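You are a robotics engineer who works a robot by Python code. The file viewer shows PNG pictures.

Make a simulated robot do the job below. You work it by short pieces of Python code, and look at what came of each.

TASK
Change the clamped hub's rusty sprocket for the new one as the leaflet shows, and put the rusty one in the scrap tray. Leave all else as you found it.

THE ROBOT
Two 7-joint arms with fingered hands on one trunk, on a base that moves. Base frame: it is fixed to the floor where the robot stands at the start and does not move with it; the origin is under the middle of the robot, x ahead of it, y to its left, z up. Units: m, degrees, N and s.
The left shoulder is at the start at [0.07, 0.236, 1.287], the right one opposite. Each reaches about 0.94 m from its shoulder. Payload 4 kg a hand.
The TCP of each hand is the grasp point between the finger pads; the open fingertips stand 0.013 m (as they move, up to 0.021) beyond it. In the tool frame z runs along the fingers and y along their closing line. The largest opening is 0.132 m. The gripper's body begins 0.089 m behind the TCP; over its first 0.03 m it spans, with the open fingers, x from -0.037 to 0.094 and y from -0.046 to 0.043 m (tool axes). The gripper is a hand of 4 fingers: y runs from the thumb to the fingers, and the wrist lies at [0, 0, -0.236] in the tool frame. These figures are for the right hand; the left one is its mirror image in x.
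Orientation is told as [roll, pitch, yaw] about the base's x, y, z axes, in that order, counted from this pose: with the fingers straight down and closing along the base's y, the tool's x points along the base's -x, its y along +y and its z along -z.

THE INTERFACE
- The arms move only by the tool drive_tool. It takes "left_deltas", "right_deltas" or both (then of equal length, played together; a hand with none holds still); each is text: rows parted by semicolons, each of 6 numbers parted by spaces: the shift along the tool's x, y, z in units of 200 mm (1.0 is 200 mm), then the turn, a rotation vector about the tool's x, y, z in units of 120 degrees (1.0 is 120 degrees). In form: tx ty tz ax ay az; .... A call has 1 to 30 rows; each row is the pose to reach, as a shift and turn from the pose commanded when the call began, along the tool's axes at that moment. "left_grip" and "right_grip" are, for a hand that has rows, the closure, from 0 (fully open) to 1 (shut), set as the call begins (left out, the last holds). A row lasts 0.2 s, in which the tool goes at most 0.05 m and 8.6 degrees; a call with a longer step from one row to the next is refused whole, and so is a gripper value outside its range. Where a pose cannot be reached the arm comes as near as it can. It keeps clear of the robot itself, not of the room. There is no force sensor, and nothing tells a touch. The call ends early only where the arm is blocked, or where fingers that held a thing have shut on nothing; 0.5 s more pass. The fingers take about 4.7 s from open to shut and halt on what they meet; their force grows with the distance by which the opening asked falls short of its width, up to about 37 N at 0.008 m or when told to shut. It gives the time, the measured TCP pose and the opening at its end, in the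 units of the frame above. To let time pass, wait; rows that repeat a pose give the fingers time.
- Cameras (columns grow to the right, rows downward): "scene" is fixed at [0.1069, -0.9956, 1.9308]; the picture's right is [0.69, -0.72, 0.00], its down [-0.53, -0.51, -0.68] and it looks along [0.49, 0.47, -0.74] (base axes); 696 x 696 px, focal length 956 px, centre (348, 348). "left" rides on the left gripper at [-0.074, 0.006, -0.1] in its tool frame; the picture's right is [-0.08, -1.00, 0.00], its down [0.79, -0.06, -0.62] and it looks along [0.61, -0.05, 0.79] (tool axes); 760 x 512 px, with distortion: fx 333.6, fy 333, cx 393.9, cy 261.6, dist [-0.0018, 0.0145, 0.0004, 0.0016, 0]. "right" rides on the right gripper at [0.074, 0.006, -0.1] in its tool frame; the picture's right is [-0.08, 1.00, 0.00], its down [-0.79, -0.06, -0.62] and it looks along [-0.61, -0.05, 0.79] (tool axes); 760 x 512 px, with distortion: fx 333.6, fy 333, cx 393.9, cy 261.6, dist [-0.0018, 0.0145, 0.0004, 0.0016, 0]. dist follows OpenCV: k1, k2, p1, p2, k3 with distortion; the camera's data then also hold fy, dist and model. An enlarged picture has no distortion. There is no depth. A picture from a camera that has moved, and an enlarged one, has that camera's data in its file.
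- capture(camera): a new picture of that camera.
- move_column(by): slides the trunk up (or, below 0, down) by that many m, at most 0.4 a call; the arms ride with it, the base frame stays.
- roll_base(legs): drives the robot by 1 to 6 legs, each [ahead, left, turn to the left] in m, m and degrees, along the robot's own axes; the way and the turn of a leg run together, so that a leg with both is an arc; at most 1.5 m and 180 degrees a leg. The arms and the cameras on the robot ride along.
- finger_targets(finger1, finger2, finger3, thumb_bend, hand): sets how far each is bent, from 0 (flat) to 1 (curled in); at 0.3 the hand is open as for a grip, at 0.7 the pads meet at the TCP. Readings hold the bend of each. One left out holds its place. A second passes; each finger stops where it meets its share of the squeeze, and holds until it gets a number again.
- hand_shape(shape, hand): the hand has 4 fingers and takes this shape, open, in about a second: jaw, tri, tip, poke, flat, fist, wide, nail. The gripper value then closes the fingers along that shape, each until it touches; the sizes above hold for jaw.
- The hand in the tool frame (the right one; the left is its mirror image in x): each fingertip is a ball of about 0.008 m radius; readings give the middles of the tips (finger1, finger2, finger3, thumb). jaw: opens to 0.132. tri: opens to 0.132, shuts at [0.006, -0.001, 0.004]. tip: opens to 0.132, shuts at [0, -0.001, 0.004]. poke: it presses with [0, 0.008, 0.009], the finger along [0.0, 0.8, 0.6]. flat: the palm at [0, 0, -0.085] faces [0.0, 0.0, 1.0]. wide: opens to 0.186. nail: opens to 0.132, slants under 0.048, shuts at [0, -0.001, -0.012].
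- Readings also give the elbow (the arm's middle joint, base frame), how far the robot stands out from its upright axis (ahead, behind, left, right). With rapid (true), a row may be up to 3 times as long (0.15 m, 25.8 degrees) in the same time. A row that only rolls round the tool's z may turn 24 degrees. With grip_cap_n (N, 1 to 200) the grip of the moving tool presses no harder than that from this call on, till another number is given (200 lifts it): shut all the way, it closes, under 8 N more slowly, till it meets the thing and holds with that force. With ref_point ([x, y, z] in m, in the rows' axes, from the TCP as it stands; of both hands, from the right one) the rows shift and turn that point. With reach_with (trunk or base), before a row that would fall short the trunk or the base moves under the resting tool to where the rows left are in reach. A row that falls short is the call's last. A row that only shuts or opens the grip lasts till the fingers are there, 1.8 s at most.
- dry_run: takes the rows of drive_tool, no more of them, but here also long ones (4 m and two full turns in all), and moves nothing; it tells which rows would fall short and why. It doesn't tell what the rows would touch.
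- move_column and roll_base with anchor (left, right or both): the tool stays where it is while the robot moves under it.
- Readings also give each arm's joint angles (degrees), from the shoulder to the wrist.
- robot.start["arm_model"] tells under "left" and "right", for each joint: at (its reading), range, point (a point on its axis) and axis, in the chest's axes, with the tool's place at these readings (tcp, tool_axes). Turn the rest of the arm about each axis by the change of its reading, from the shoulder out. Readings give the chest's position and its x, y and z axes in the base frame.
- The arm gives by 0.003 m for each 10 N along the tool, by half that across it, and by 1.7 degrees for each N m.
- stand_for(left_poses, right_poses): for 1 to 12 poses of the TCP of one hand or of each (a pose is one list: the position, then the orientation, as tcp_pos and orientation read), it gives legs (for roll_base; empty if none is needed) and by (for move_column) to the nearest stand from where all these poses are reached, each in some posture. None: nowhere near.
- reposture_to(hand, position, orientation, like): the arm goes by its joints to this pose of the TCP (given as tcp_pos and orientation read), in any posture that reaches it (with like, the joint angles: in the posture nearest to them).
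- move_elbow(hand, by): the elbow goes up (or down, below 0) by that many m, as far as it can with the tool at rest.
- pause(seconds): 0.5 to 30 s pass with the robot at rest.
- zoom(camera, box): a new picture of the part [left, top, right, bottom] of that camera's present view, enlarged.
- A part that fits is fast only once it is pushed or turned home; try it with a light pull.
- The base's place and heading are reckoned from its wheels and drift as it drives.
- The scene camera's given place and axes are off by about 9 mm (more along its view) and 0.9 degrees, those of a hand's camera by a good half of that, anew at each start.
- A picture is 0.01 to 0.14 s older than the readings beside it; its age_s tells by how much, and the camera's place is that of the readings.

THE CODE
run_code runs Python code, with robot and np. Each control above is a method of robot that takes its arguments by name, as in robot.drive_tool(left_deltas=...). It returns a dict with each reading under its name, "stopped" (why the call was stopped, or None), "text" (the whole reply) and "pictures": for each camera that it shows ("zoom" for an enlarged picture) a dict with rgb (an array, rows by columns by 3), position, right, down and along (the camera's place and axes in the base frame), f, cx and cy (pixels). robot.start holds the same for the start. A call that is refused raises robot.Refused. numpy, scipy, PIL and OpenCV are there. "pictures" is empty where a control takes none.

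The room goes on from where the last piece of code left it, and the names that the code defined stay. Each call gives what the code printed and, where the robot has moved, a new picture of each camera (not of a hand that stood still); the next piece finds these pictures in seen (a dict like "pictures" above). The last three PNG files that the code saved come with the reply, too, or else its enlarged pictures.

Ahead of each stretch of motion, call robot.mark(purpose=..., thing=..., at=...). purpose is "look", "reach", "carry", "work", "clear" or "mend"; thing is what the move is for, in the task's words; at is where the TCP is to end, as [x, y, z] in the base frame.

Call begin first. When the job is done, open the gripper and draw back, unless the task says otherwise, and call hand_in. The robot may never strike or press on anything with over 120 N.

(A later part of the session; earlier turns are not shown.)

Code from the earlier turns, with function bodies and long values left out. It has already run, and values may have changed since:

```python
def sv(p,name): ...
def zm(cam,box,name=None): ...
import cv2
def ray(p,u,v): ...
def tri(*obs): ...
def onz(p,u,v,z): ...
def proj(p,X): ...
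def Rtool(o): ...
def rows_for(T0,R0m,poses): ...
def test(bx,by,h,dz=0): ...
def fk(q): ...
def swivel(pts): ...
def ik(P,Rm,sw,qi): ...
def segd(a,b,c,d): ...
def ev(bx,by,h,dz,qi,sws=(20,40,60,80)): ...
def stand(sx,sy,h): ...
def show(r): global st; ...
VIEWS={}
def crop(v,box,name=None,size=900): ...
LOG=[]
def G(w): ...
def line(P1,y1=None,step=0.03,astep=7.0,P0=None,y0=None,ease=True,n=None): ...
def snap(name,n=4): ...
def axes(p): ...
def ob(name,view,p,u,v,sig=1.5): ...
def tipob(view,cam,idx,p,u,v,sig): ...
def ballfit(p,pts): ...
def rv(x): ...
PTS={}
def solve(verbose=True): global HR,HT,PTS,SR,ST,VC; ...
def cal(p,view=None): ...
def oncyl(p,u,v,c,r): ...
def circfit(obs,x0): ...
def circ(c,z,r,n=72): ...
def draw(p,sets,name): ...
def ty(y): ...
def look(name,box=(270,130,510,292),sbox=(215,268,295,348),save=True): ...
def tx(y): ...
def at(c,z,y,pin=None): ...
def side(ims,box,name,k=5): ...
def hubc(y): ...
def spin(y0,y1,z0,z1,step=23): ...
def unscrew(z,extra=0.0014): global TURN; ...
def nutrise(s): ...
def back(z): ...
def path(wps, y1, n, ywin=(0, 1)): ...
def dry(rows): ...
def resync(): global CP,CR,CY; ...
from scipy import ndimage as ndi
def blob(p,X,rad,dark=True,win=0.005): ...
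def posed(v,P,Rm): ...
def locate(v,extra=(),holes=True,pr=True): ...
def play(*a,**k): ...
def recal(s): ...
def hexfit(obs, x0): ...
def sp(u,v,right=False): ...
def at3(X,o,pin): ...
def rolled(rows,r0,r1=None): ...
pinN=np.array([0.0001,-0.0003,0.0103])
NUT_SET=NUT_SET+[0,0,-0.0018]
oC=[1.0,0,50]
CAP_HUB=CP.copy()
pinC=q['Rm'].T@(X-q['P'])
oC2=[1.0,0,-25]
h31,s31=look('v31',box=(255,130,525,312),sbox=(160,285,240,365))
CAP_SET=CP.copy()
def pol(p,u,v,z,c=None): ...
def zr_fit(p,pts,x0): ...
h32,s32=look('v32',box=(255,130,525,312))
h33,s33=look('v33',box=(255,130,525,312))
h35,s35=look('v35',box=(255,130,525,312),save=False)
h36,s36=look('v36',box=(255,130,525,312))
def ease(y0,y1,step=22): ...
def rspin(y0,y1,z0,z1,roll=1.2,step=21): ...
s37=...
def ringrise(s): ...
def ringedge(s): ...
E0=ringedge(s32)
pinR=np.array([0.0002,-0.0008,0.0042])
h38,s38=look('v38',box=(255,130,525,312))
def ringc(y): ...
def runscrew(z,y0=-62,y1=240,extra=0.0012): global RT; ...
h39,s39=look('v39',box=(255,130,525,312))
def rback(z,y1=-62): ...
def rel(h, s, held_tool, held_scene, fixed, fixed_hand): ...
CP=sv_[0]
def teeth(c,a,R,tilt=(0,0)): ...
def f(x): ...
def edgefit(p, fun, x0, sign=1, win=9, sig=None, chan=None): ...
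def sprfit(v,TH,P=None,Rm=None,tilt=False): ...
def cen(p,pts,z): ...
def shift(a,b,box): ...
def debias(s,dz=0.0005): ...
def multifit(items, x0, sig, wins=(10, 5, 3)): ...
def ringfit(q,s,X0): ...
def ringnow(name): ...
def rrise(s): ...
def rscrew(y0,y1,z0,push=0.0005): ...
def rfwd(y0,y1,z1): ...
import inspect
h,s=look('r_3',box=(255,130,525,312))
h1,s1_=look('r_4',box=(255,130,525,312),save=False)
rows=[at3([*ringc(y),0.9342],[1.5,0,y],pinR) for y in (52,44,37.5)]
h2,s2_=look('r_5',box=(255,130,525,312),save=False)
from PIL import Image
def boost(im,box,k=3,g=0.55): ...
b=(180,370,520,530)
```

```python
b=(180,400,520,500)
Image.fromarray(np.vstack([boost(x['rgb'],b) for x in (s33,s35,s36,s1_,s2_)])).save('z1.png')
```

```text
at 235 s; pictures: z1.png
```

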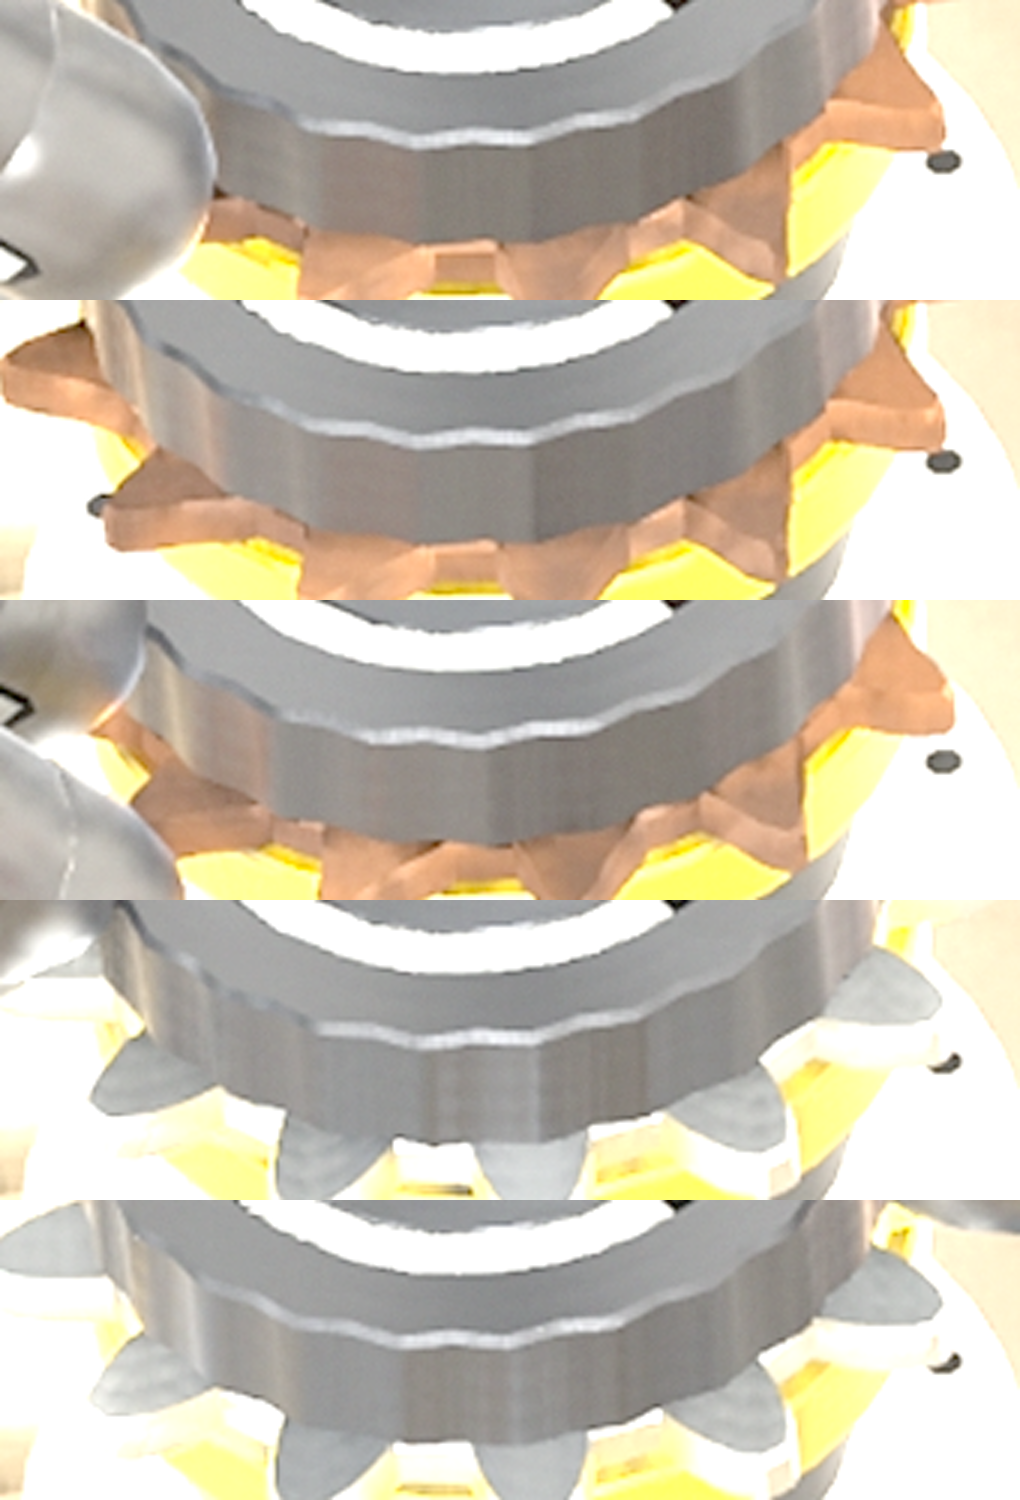

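```python
rows=[at3([*ringc(y),0.9343],[1.5,0,y],pinR) for y in (30,22.5,15,7.5,0)]
r=play(rows)
h3,s3_=look('r_6',box=(255,130,525,312),save=False)
print(rrise(s3_))
Image.fromarray(np.vstack([boost(x['rgb'],b) for x in (s1_,s2_,s3_)])).save('z1.png')
bh=(170,90,550,230)
Image.fromarray(np.vstack([boost(x['rgb'],bh) for x in (h1,h2,h3)])).save('z2.png')
```

```text
t 236.8 stop None cmd [ 0.7285 -0.1985  0.9385] 0 err mm [1.1 1.  5.2] [1.6, -0.1, 0.1] open 0.035
   tips [[0.0219, 0.0902, -0.0031], [-0.0005, 0.0222, 0.0037], [-0.0237, 0.0842, 0.0014], [0.0008, -0.0229, 0.0013]] bend [0.14, 0.62, 0.2, 0.59] q [12.3, 120.6, -19.4, 118.2, -68.9, 23.8, 79.5] chest [0.1015, -0.1909, 1.1563]
-0.11
at 237 s; pictures: scene, right, z1.png, z2.png
```

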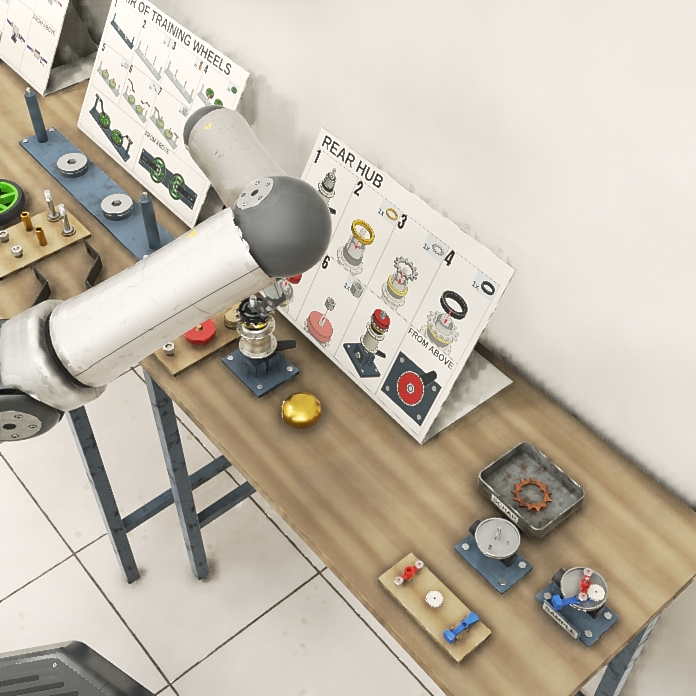

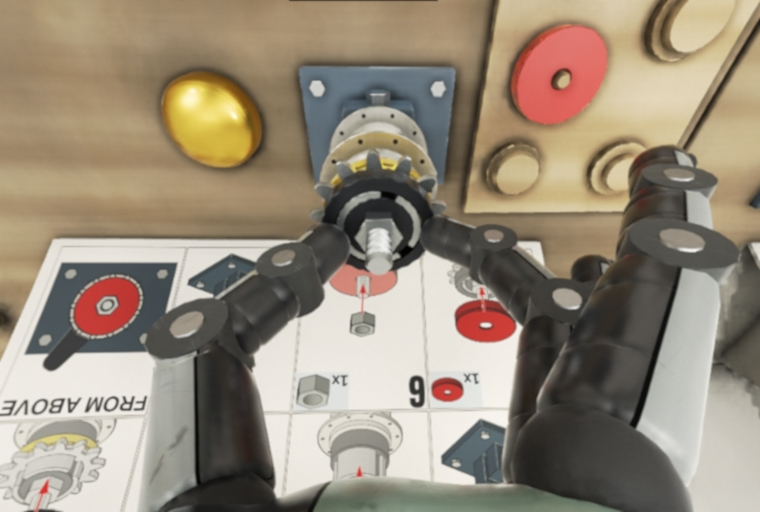

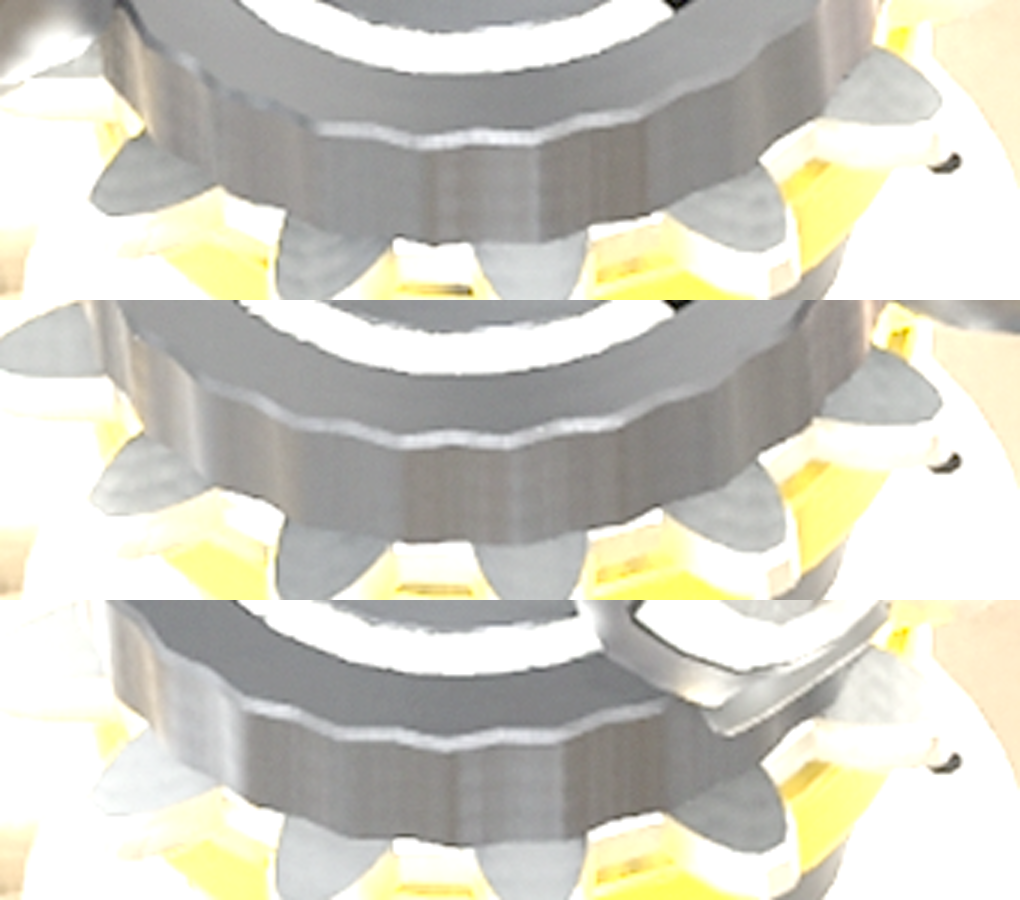

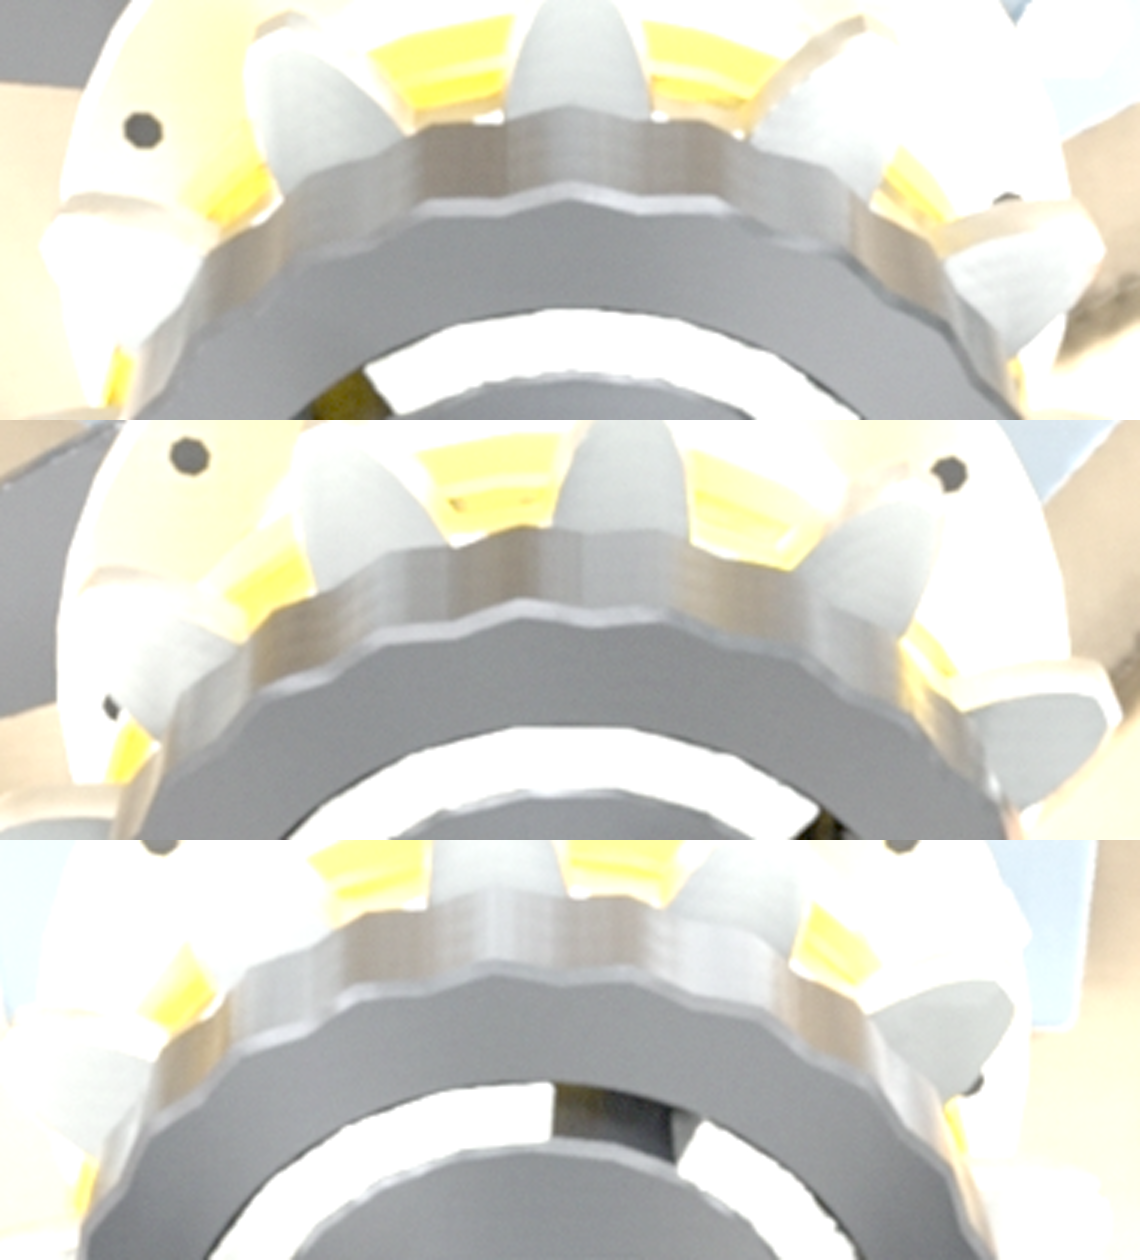

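```python
def inedge(s):
    im=s['rgb'].astype(float).mean(2);out=[]
    for x in range(305,365):
        g=im[410:436,x];hi=np.median(im[414:418,x]);lo=np.median(im[430:436,x])
        gg=ndi.gaussian_filter1d(im[400:440,x],0.8);d=np.diff(gg);j=12+d[12:34].argmin()
        dj=0.5*(d[j-1]-d[j+1])/(d[j-1]-2*d[j]+d[j+1]);out.append(400+j+dj)
    return np.mean(out)
e0=inedge(s33)
for n,x in (('s32',s32),('s33',s33),('s35',s35),('s36',s36),('s37',s37),('s38',s38),('s39',s39),('r3',s),('r4',s1_),('r5',s2_),('r6',s3_)): print(n,round((e0-inedge(x))*0.238,3),rrise(x))
for i in range(3):
    hh,ss=look('tmp',box=(255,130,525,312),save=(i==2));print(round((e0-inedge(ss))*0.238,3),rrise(ss))
```

```text
s32 0.018 0.0
s33 0.0 -0.0
s35 0.016 -0.0
s36 0.144 0.07
s37 0.61 0.55
s38 0.269 0.56
s39 1.485 1.42
r3 0.399 0.35
r4 -0.035 -0.03
r5 -0.091 -0.12
r6 -0.133 -0.11
-0.133 -0.11
-0.134 -0.11
-0.133 -0.11
at 237 s; pictures: z1.png, z2.png
```

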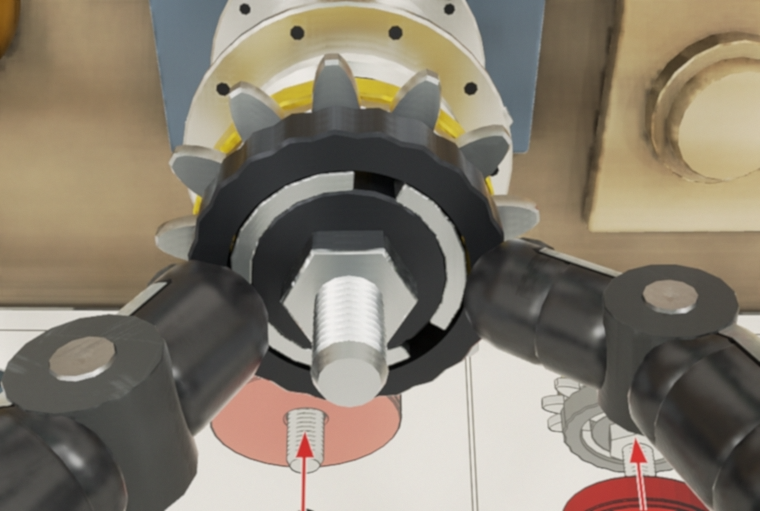

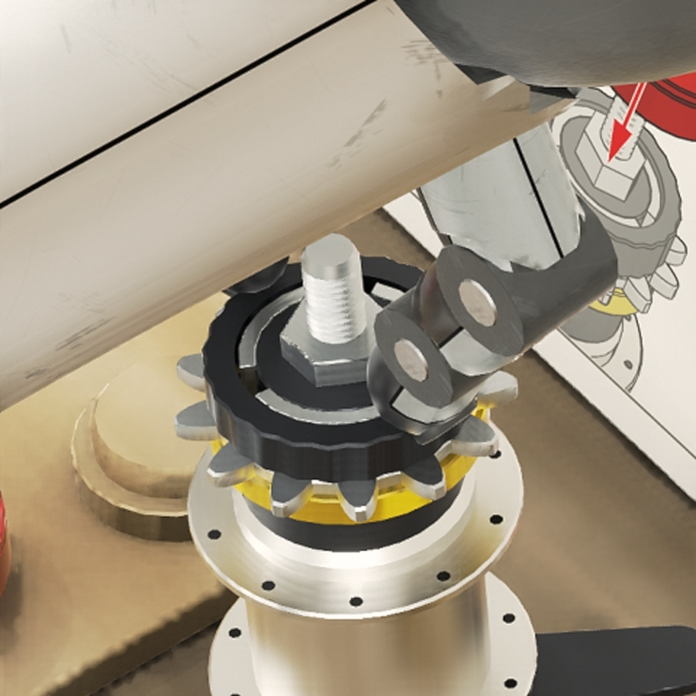

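```python
robot.mark(purpose='mend',thing='black ring, new hold on its rim',at=[0.7285,-0.1989,0.938])
c=ringc(0)
r=play([at3([*c,z],[1.5,0,0],pinR) for z in (0.9385,0.938,0.9355,0.9335)],grip=G(0.050))
h,s=look('r_7',box=(255,130,525,312))
print(round((e0-inedge(s))*0.238,3))
```

```text
t 238.1 stop None cmd [ 0.7285 -0.1985  0.9377] 0 err mm [ 0.1 -0.4  0.6] [1.5, 0.2, -0.1] open 0.0514
   tips [[0.0236, 0.1032, -0.0133], [0.0002, 0.0331, 0.0045], [-0.0225, 0.1028, -0.0124], [-0.0002, -0.0354, 0.0037]] bend [0.01, 0.55, 0.0, 0.54] q [12.8, 120.1, -20.3, 118.6, -68.7, 23.2, 79.8] chest [0.1027, -0.1899, 1.1548]
-0.044
at 238 s; pictures: scene, right, z1.png, z2.png
```

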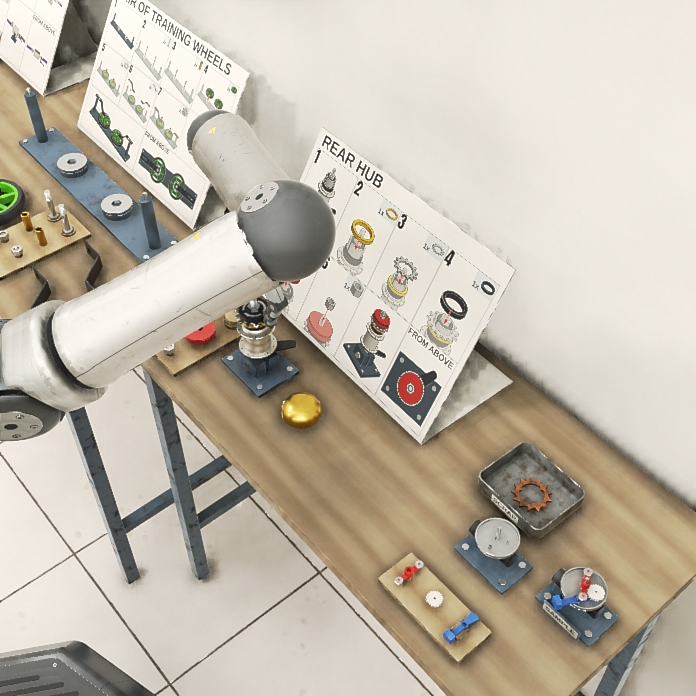

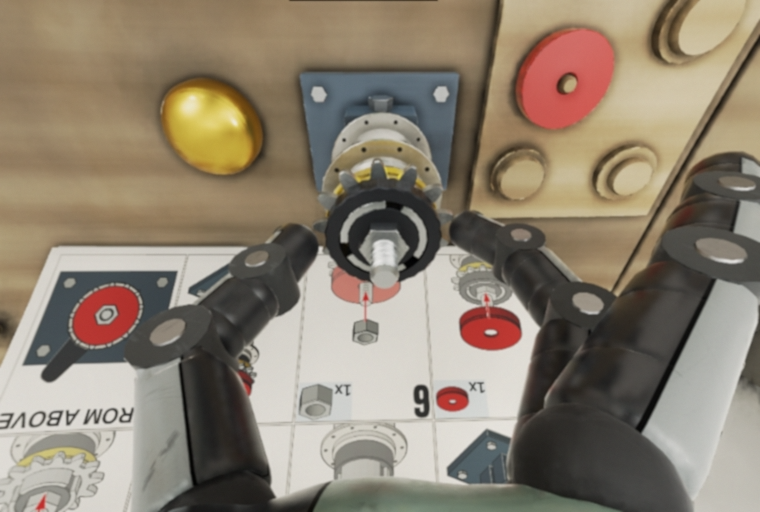

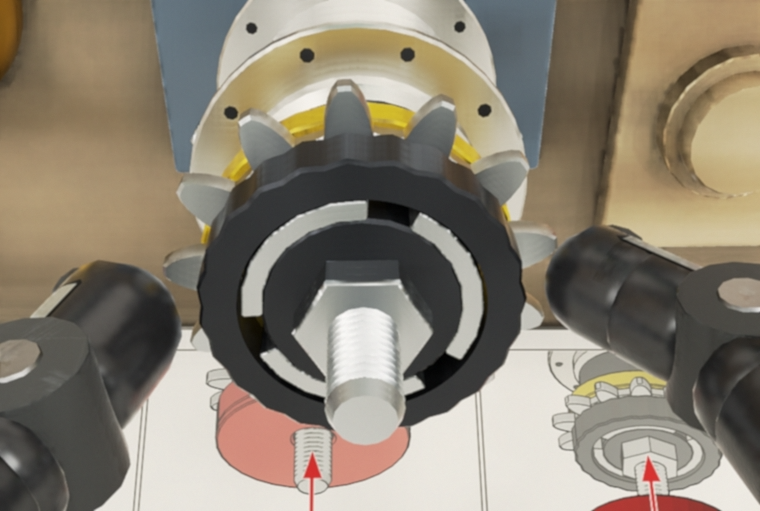

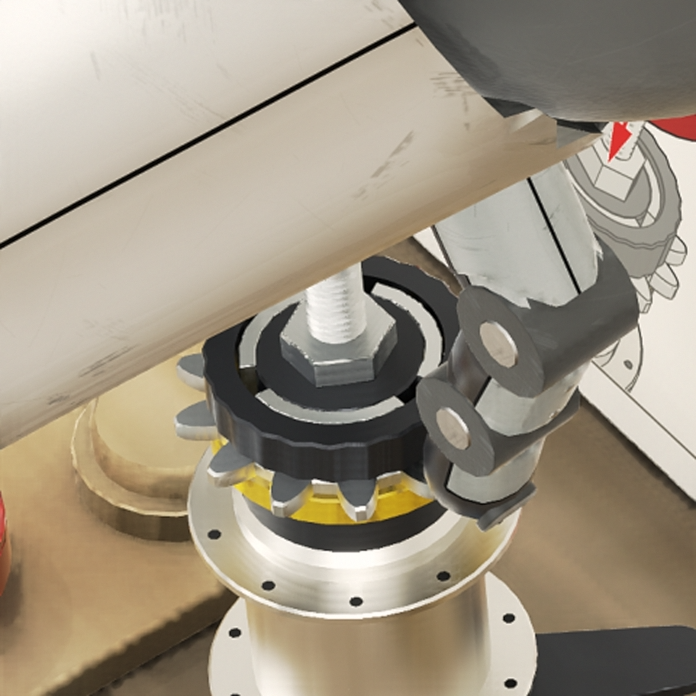

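```python
robot.mark(purpose='work',thing='black ring, tightened',at=[0.7285,-0.1989,0.938])
s7_=s;h7=h
r=play([at3([*ringc(0),0.9333],[1.5,0,0],pinR)]*4+[at3([*ringc(y),0.9330],[1.5,0,y],pinR) for y in (-6,-12)],grip=1.0,cap=15)
h8,s8_=look('r_8',box=(255,130,525,312),save=False)
print(round((e0-inedge(s8_))*0.238,3))
Image.fromarray(np.vstack([boost(x['rgb'],b) for x in (s3_,s7_,s8_)])).save('z1.png')
bh=(170,100,550,240)
Image.fromarray(np.vstack([boost(x['rgb'],bh) for x in (h7,h8)])).save('z2.png')
sv(h8,'z3.png')
```

```text
t 240.4 stop None cmd [ 0.7286 -0.1985  0.9372] -12 err mm [ 1.  -1.6  0.9] [1.6, 0.2, -11.7] open 0.0408
   tips [[0.0227, 0.0826, 0.0021], [-0.0007, 0.0295, 0.0052], [-0.0231, 0.0807, 0.0028], [0.0006, -0.0298, 0.0034]] bend [0.21, 0.57, 0.23, 0.57] q [13.6, 119.1, -20.1, 118.5, -70.1, 22.4, 91.1] chest [0.1031, -0.1903, 1.1548]
-0.105
at 240 s; pictures: scene, right, z1.png, z2.png, z3.png
```

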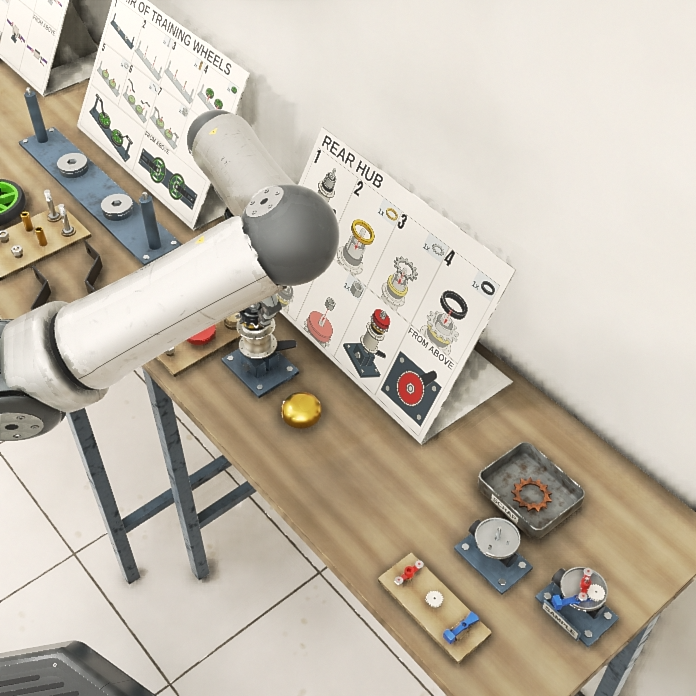

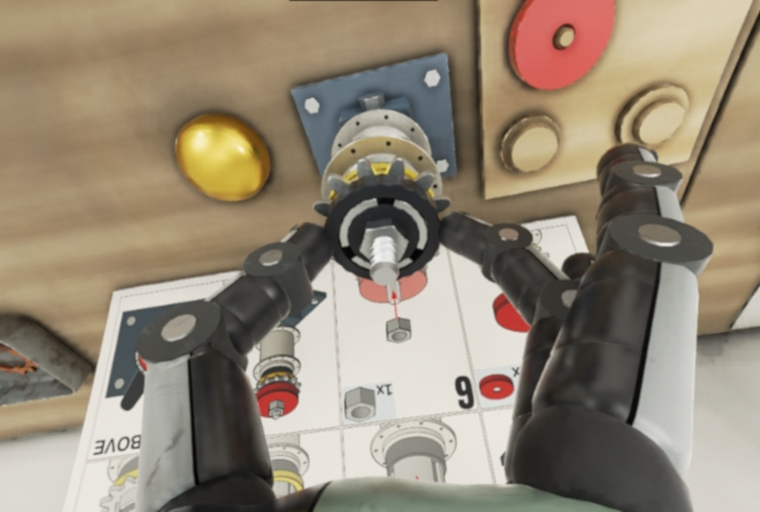

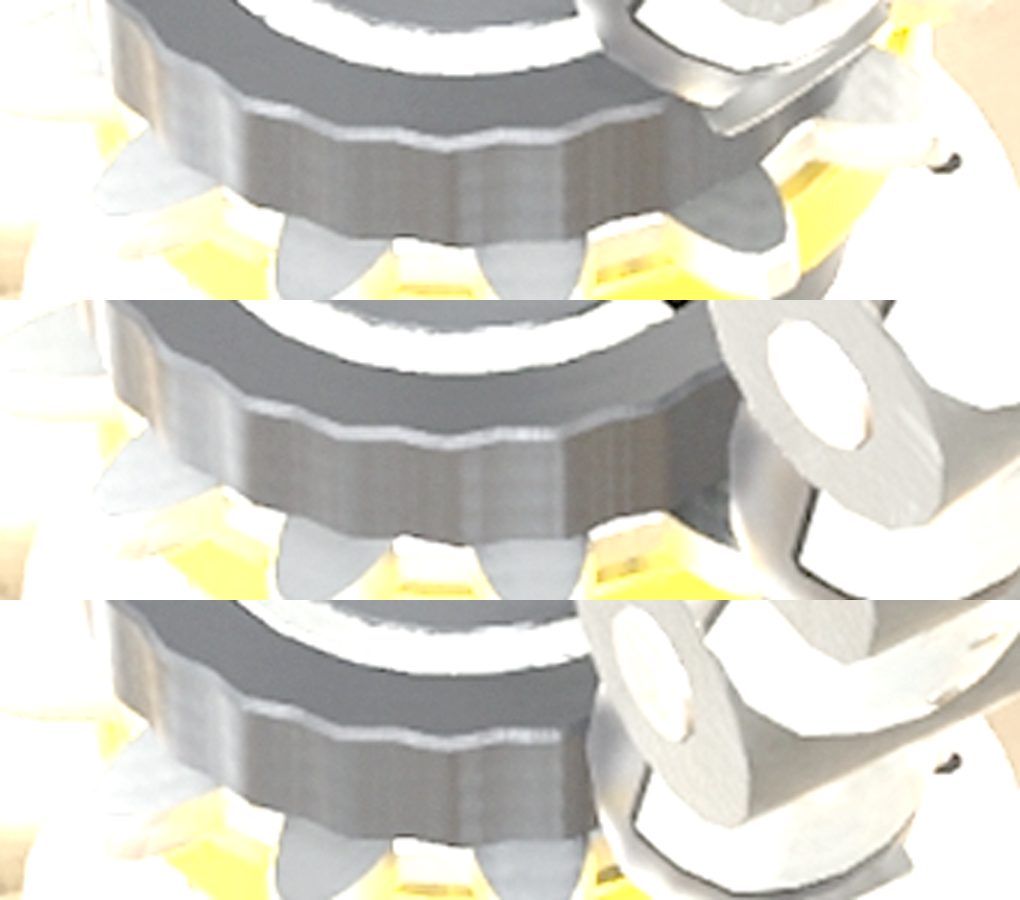

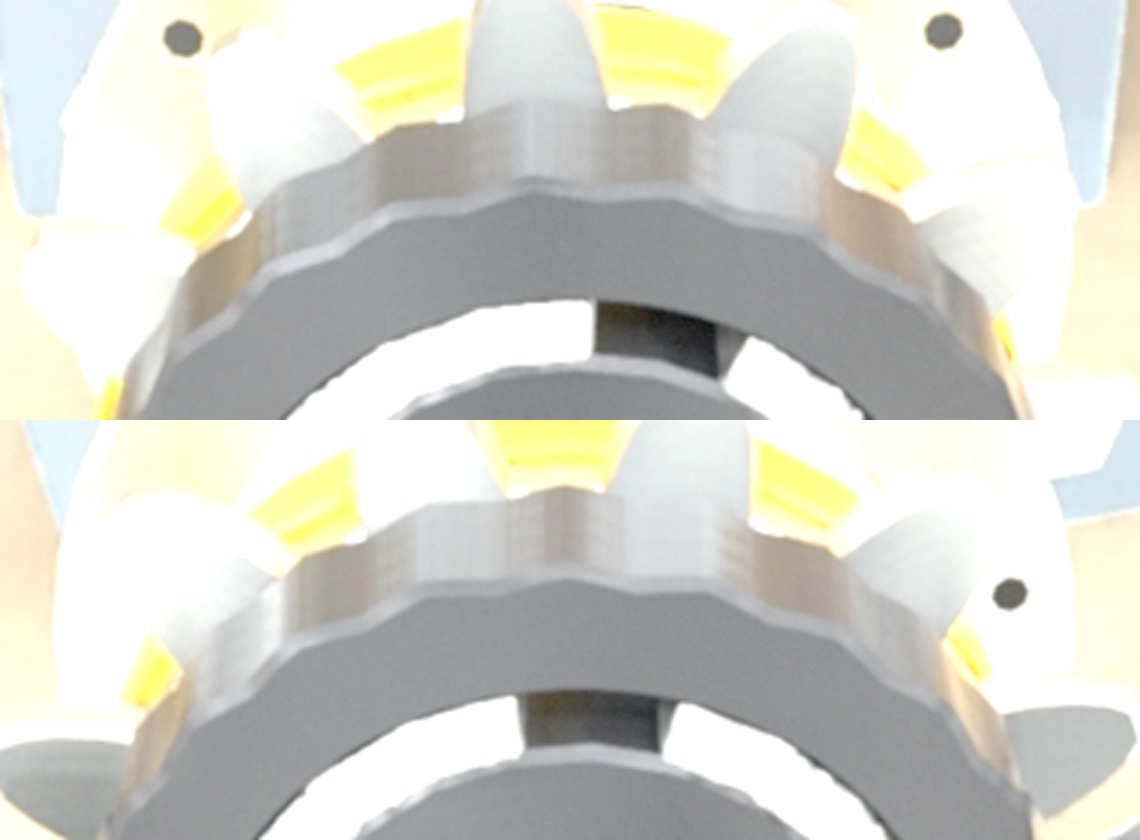

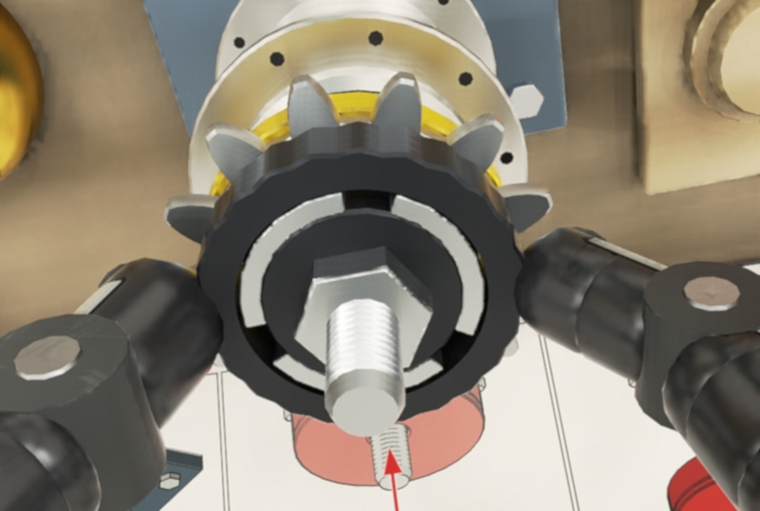

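```python
r=play([at3([*ringc(-12),z],[1.5,0,-12],pinR) for z in (0.9345,0.9358)])
h9,s9_=look('r_9',box=(255,130,525,312))
print(round((e0-inedge(s9_))*0.238,3))
print({k:np.round(v,4) for k,v in PTS.items()})
print(CAP_SET,oC2,pinC,CAP_HUB,oC,NUT_SET,pinN)
```

```text
t 240.9 stop None cmd [ 0.7286 -0.1985  0.94  ] -12 err mm [ 1.  -1.5 -1.7] [1.5, 0.2, -11.7] open 0.0408
   tips [[0.0226, 0.082, 0.0018], [-0.0007, 0.0295, 0.0052], [-0.0229, 0.0786, 0.0044], [0.0006, -0.0298, 0.0034]] bend [0.22, 0.58, 0.26, 0.57] q [13.5, 119.1, -19.8, 118.6, -70.2, 22.5, 91.3] chest [0.1038, -0.1902, 1.1551]
-0.107
{'B1': array([ 0.7034, -0.1573,  0.811 ]), 'B2': array([ 0.6961, -0.2349,  0.811 ]), 'B3': array([ 0.7538, -0.2404,  0.811 ]), 'B4': array([ 0.7611, -0.1626,  0.811 ]), 'L1': array([ 0.8715, -0.126 ,  0.8698]), 'L2': array([ 0.8912, -0.1643,  0.9143]), 'L3': array([ 0.842 , -0.0732,  0.8114]), 'L4': array([ 0.8416, -0.0979,  0.8146]), 'axle': array([ 0.7285, -0.1989,  0.9572]), 'cappeg': array([ 0.7017, -0.0862,  0.8318]), 'h1': array([ 0.7309, -0.1737,  0.8982]), 'h2': array([ 0.7156, -0.177 ,  0.8986]), 'h3': array([ 0.7053, -0.1888,  0.8986]), 'h4': array([ 0.7038, -0.2044,  0.8986]), 'h5': array([ 0.7118, -0.218 ,  0.8986]), 'h6': array([ 0.7262, -0.2241,  0.8987]), 'n0': array([ 0.7195, -0.2029,  0.9518]), 'n1': array([ 0.7206, -0.1933,  0.9517]), 'n2': array([ 0.7298, -0.1892,  0.9514]), 'n3': array([ 0.7374, -0.1948,  0.9514]), 'n4': array([ 0.7365, -0.2046,  0.9515]), 'n5': array([ 0.7274, -0.2086,  0.9521]), 'nutpeg': array([ 0.6442, -0.0807,  0.8231]), 'ringA': array([ 0.6801, -0.0142,  0.8241]), 'ringB': array([ 0.7621, -0.1019,  0.8239]), 'sprpeg': array([ 0.7696, -0.0226,  0.8241]), 't0': array([ 0.7911, -0.0028,  0.8204]), 't3': array([ 0.7931, -0.0404,  0.819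 ]), 't8': array([ 0.7409, -0.0227,  0.8198])}
[ 0.7011 -0.0848  0.8264] [1.0, 0, -25] [-0.0006 -0.0007 -0.0006] [ 0.7282 -0.1986  0.9422] [1.0, 0, 50] [ 0.644  -0.0808  0.8263] [ 0.0001 -0.0003  0.0103]
at 241 s; pictures: scene, z1.png, z2.png
```

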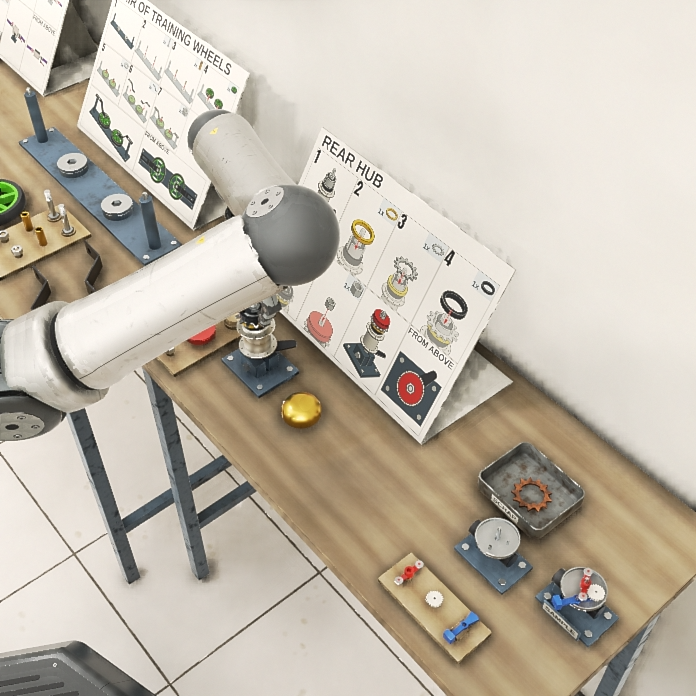

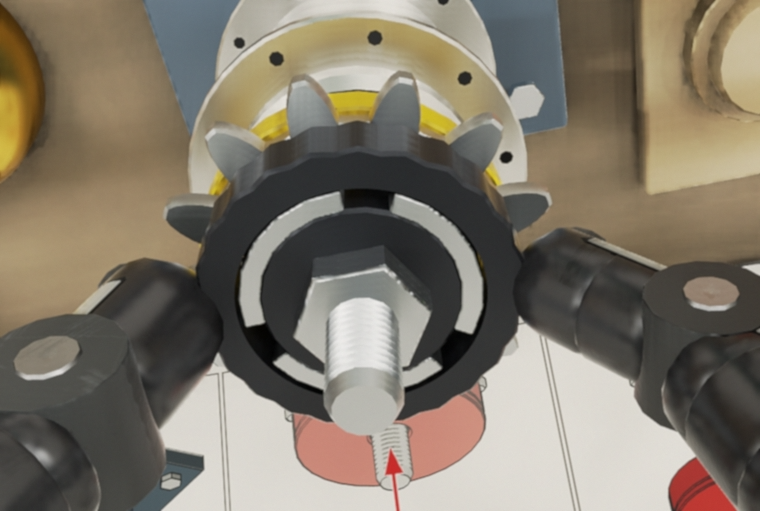

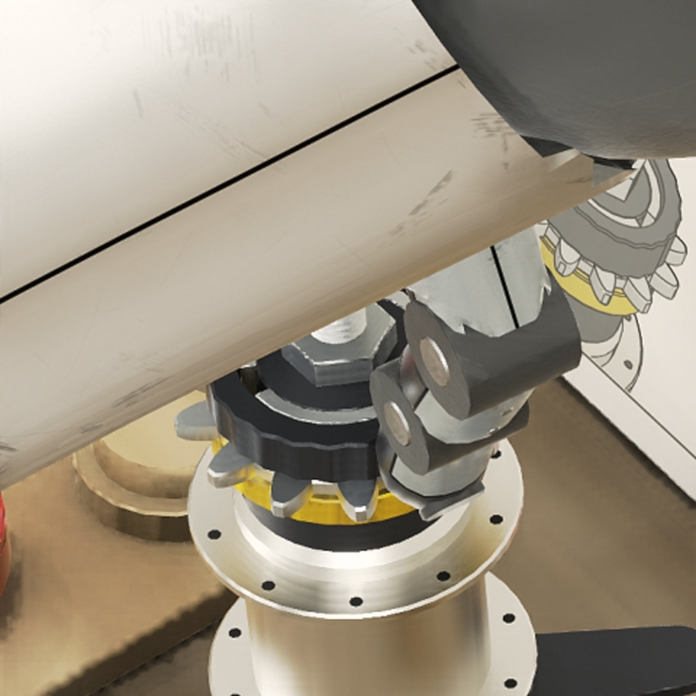

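```python
for i,l in enumerate(LOG):
    t=np.array(l[5]); print(i,np.round(l[0],4),round(l[1]),l[4],t[0][1:],t[1][1:],t[2][1:],t[3][1:]) if i>25 else None
draw(cal(VIEWS['v31']),[circ(PTS['cappeg'],0.8318,0.004)],'z1.png');sv(s31,'z2.png');sv(cal(VIEWS['v28']),'z3.png')
```

```text
26 [ 0.7285 -0.1994  0.965 ] 50 0.0686 [0.0423 0.0051] [0.0414 0.0046] [0.0418 0.0049] [-0.0439  0.0039]
27 [ 0.7282 -0.1986  0.9422] 50 0.0686 [0.0423 0.0051] [0.0414 0.0046] [0.0418 0.0049] [-0.0439  0.0039]
28 [ 0.7282 -0.1986  0.9422] 50 0.0392 [0.0188 0.0049] [0.0313 0.0052] [0.0212 0.0054] [-0.033   0.0033]
29 [ 0.7282 -0.1986  0.9742] 50 0.0392 [0.0188 0.0049] [0.0313 0.0052] [0.0211 0.0056] [-0.033   0.0033]
30 [ 0.7015 -0.0853  0.8367] -25 0.0389 [0.0188 0.0049] [0.0313 0.0052] [0.0211 0.0056] [-0.033   0.0033]
31 [ 0.7011 -0.0848  0.8264] -25 0.0389 [0.0188 0.0049] [0.0313 0.0052] [0.0211 0.0056] [-0.033   0.0033]
32 [ 0.7011 -0.0848  0.8264] -25 0.0614 [0.0376 0.0051] [0.0397 0.0043] [0.0377 0.0051] [-0.0407  0.0038]
33 [ 0.7283 -0.1985  0.9383] 48 0.0606 [0.0376 0.0051] [0.0374 0.0046] [0.0377 0.0051] [-0.0393  0.0037]
34 [ 0.7283 -0.1995  0.9377] 48 0.0381 [0.0224 0.0048] [0.0289 0.0041] [0.022 0.005] [-0.0312  0.0029]
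35 [ 0.7283 -0.1995  0.9402] 48 0.0374 [0.0226 0.0072] [0.0289 0.0041] [0.022 0.005] [-0.0302  0.0026]
36 [ 0.7281 -0.1996  0.9388] 72 0.0544 [0.0384 0.0065] [0.0305 0.0045] [0.0382 0.0052] [-0.0288  0.0031]
37 [ 0.7272 -0.1994  0.9398] 240 0.0538 [0.0384 0.0065] [0.0315 0.0057] [0.0382 0.0052] [-0.0273  0.0031]
38 [ 0.7293 -0.1999  0.9398] -62 0.054 [ 0.1028 -0.0116] [0.0348 0.005 ] [ 0.1026 -0.0137] [-0.0379  0.0043]
39 [ 0.729  -0.2001  0.9416] 240 0.0399 [ 0.0871 -0.0002] [0.0269 0.0052] [0.0772 0.0036] [-0.03    0.0026]
40 [ 0.7288 -0.1988  0.9395] -62 0.0539 [ 0.1012 -0.0125] [0.0354 0.0044] [ 0.1018 -0.0126] [-0.0374  0.004 ]
41 [ 0.729  -0.2001  0.9416] 240 0.0403 [0.078  0.0025] [0.0265 0.0047] [0.078 0.003] [-0.03    0.0027]
42 [ 0.7288 -0.199   0.9395] -80 0.0543 [ 0.1025 -0.0119] [0.0343 0.0045] [ 0.1026 -0.0117] [-0.0371  0.004 ]
43 [ 0.7291 -0.2     0.9416] 248 0.0421 [0.0788 0.003 ] [0.0277 0.0054] [0.0776 0.0032] [-0.0314  0.0035]
44 [ 0.7291 -0.2     0.9776] 248 0.0421 [0.0788 0.003 ] [0.0277 0.0054] [0.0776 0.0032] [-0.0314  0.0035]
45 [ 0.6794 -0.0132  0.8378] 95 0.0421 [0.0788 0.003 ] [0.0277 0.0054] [0.0776 0.0032] [-0.0314  0.0035]
46 [ 0.6809 -0.0142  0.8268] 95 0.0421 [0.0788 0.003 ] [0.0277 0.0054] [0.0776 0.0032] [-0.0314  0.0035]
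47 [ 0.6809 -0.0142  0.8618] 95 0.0584 [ 0.1019 -0.0122] [0.0365 0.005 ] [ 0.1014 -0.0124] [-0.0393  0.0036]
48 [ 0.728  -0.1993  0.9295] 51 0.0696 [0.0434 0.0048] [0.0422 0.0039] [0.0432 0.0049] [-0.0442  0.0042]
49 [ 0.728  -0.1993  0.929 ] 51 0.0466 [0.0254 0.005 ] [0.0339 0.005 ] [0.0253 0.0045] [-0.0359  0.0027]
50 [ 0.728  -0.1993  0.9335] 51 0.0466 [0.0254 0.005 ] [0.0339 0.005 ] [0.0253 0.0045] [-0.0359  0.0027]
51 [ 0.8331 -0.6457  0.852 ] -6 0.0467 [0.0254 0.005 ] [0.0339 0.005 ] [0.0253 0.0045] [-0.0359  0.0027]
52 [ 0.8325 -0.6507  0.8225] -6 0.0467 [0.0254 0.005 ] [0.0339 0.005 ] [0.0253 0.0045] [-0.0359  0.0027]
53 [ 0.8325 -0.6507  0.8225] -6 0.061 [0.0383 0.0051] [0.0378 0.0048] [0.0381 0.0049] [-0.0405  0.0031]
54 [ 0.7702 -0.0225  0.8425] 36 0.0601 [0.0383 0.0051] [0.0378 0.0048] [0.0381 0.0049] [-0.0395  0.0031]
55 [ 0.7714 -0.0216  0.823 ] 36 0.0661 [0.0405 0.0045] [0.0411 0.0048] [0.041  0.0049] [-0.0431  0.0029]
56 [ 0.7716 -0.022   0.8222] 36 0.0466 [0.0234 0.0048] [0.0332 0.0043] [0.0239 0.0054] [-0.0363  0.0036]
57 [ 0.7281 -0.198   0.971 ] 36 0.0459 [0.0234 0.0048] [0.0332 0.0043] [0.0239 0.0054] [-0.0363  0.0036]
58 [ 0.7293 -0.1983  0.942 ] 36 0.0459 [0.0234 0.0048] [0.0332 0.0043] [0.0239 0.0054] [-0.0363  0.0036]
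59 [ 0.7282 -0.1975  0.9416] 36 0.0459 [0.0234 0.0048] [0.0332 0.0043] [0.0239 0.0054] [-0.0363  0.0036]
60 [ 0.7284 -0.1974  0.9376] 36 0.0459 [0.0234 0.0048] [0.0332 0.0043] [0.0239 0.0054] [-0.0363  0.0036]
61 [ 0.7281 -0.1976  0.9345] 36 0.0459 [0.0234 0.0048] [0.0332 0.0043] [0.0239 0.0054] [-0.0363  0.0036]
62 [ 0.7281 -0.1976  0.9278] 36 0.0459 [0.0234 0.0048] [0.0332 0.0043] [0.0239 0.0054] [-0.0363  0.0036]
63 [ 0.7281 -0.1976  0.9858] 36 0.0682 [0.042  0.0058] [0.0418 0.0046] [0.0421 0.0054] [-0.0437  0.0047]
64 [ 0.6809 -0.0142  0.8276] 95 0.0576 [ 0.1008 -0.0108] [0.0355 0.0049] [ 0.1032 -0.0134] [-0.0387  0.004 ]
65 [ 0.6799 -0.0139  0.8272] 95 0.0402 [ 0.0971 -0.0066] [0.0272 0.0048] [ 0.0988 -0.0095] [-0.0307  0.0039]
66 [ 0.7289 -0.2005  0.9733] 246 0.0404 [0.0783 0.0041] [0.0272 0.0048] [0.0783 0.0025] [-0.0314  0.0023]
67 [ 0.7297 -0.1984  0.9441] 246 0.0404 [0.0783 0.0041] [0.0272 0.0048] [0.0783 0.0025] [-0.0314  0.0023]
68 [ 0.7294 -0.1998  0.9429] 246 0.0404 [0.0783 0.0041] [0.0272 0.0048] [0.0783 0.0025] [-0.0314  0.0023]
69 [ 0.7294 -0.1994  0.9387] 246 0.0409 [0.0783 0.0041] [0.0272 0.0048] [0.0783 0.0025] [-0.0314  0.0023]
70 [ 0.7291 -0.2     0.9404] 246 0.0518 [ 0.0956 -0.0065] [0.0332 0.0055] [ 0.1021 -0.0107] [-0.0352  0.0024]
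71 [ 0.7288 -0.199   0.9394] -76 0.0396 [0.0784 0.0037] [0.0274 0.0046] [0.0787 0.0033] [-0.0298  0.0029]
72 [ 0.7291 -0.2     0.9406] 246 0.0543 [ 0.1032 -0.0123] [0.0346 0.0061] [ 0.1009 -0.01  ] [-0.0367  0.0043]
73 [ 0.7288 -0.199   0.939 ] -76 0.0395 [0.0783 0.0042] [0.0264 0.0051] [ 0.0892 -0.0011] [-0.0303  0.0028]
74 [ 0.7291 -0.2     0.94  ] 246 0.0539 [ 0.1021 -0.012 ] [0.0347 0.0049] [ 0.1005 -0.0116] [-0.0371  0.0045]
75 [ 0.7288 -0.199   0.9385] -76 0.0407 [0.0787 0.0043] [0.0278 0.0048] [0.0859 0.0008] [-0.0297  0.0033]
76 [ 0.7288 -0.2002  0.9392] 215 0.054 [ 0.102 -0.012] [0.0349 0.0045] [ 0.1028 -0.012 ] [-0.0375  0.004 ]
77 [ 0.728  -0.1989  0.9384] 60 0.0409 [0.0866 0.    ] [0.0274 0.0052] [0.0788 0.0031] [-0.0298  0.0036]
78 [ 0.7282 -0.1987  0.9384] 38 0.0402 [0.0866 0.    ] [0.0274 0.0052] [0.0788 0.0031] [-0.0298  0.0036]
79 [ 0.7285 -0.1985  0.9385] 0 0.035 [ 0.0902 -0.0031] [0.0222 0.0037] [0.0842 0.0014] [-0.0229  0.0013]
80 [ 0.7285 -0.1985  0.9377] 0 0.0514 [ 0.1032 -0.0133] [0.0331 0.0045] [ 0.1028 -0.0124] [-0.0354  0.0037]
81 [ 0.7286 -0.1985  0.9372] -12 0.0408 [0.0826 0.0021] [0.0295 0.0052] [0.0807 0.0028] [-0.0298  0.0034]
82 [ 0.7286 -0.1985  0.94  ] -12 0.0408 [0.082  0.0018] [0.0295 0.0052] [0.0786 0.0044] [-0.0298  0.0034]
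at 241 s; pictures: z1.png, z2.png, z3.png
```

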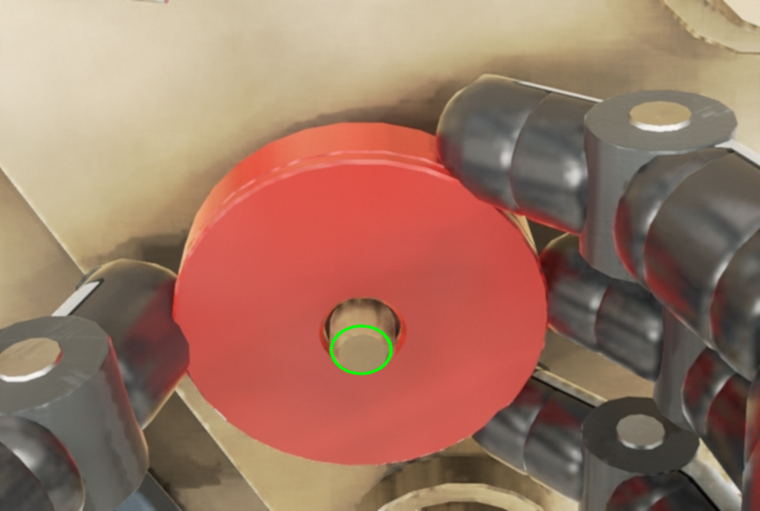

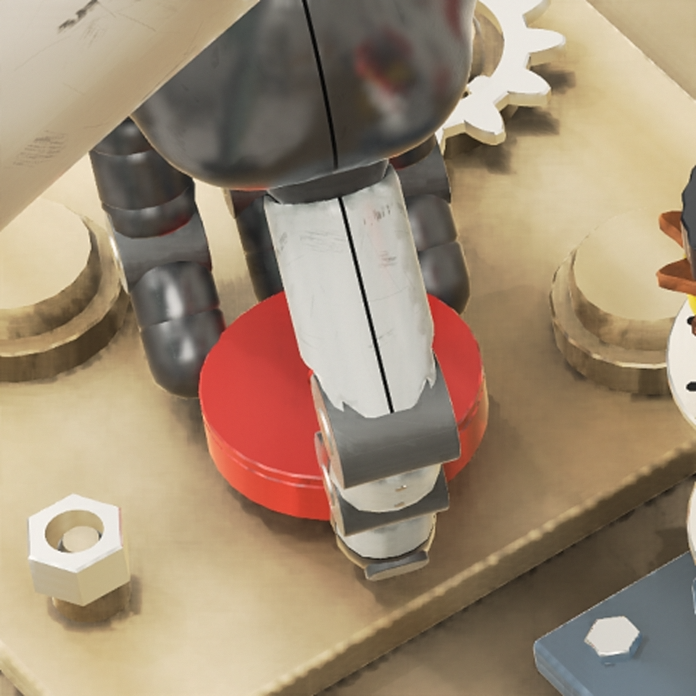

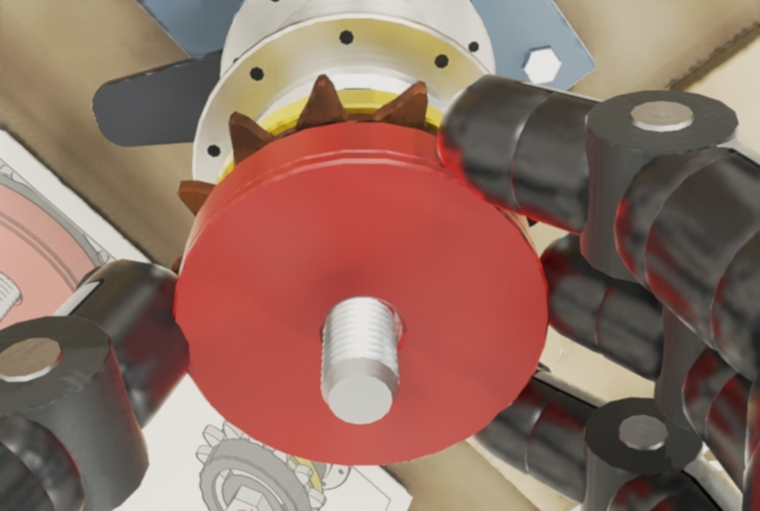

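```python
robot.mark(purpose='clear',thing='black ring',at=[float(x) for x in CP])
st=robot.hand_shape(shape='jaw',hand='right');print(st['stopped'],st['right_opening'])
robot.mark(purpose='reach',thing='red cap',at=[float(x) for x in CAP_SET])
rows=rolled(path([(0.2,[0.7275,-0.194,0.984]),(0.52,[0.706,-0.105,0.980]),(0.68,[0.7013,-0.0855,0.925]),(0.92,[*CAP_SET[:2],0.836]),(1.0,CAP_SET)],-25,15,(0.1,0.6)),1.5,1.0)
dry(rows)
r=play(rows,grip=G(0.064),cap=12)
h,s=look('c_1',box=(255,130,525,312),sbox=(160,285,240,365))
```

```text
None 0.1318
max step 0.030, 1.9 deg
every row is in reach
t 245.9 stop None cmd [ 0.7011 -0.0848  0.8264] -25.0 err mm [ 0.7 -1.6  0.1] [1.1, 0.1, -25.1] open 0.0645
   tips [[0.0232, 0.0397, 0.0049], [0.0005, 0.0398, 0.0055], [-0.0222, 0.04, 0.0065], [0.0, -0.0417, 0.0037]] bend [0.51, 0.51, 0.51, 0.5] q [-33.5, 122.0, 9.9, 116.3, -52.9, 11.5, 123.1] chest [0.1046, -0.1905, 1.1554]
at 246 s; pictures: scene, right, z1.png, z2.png
```

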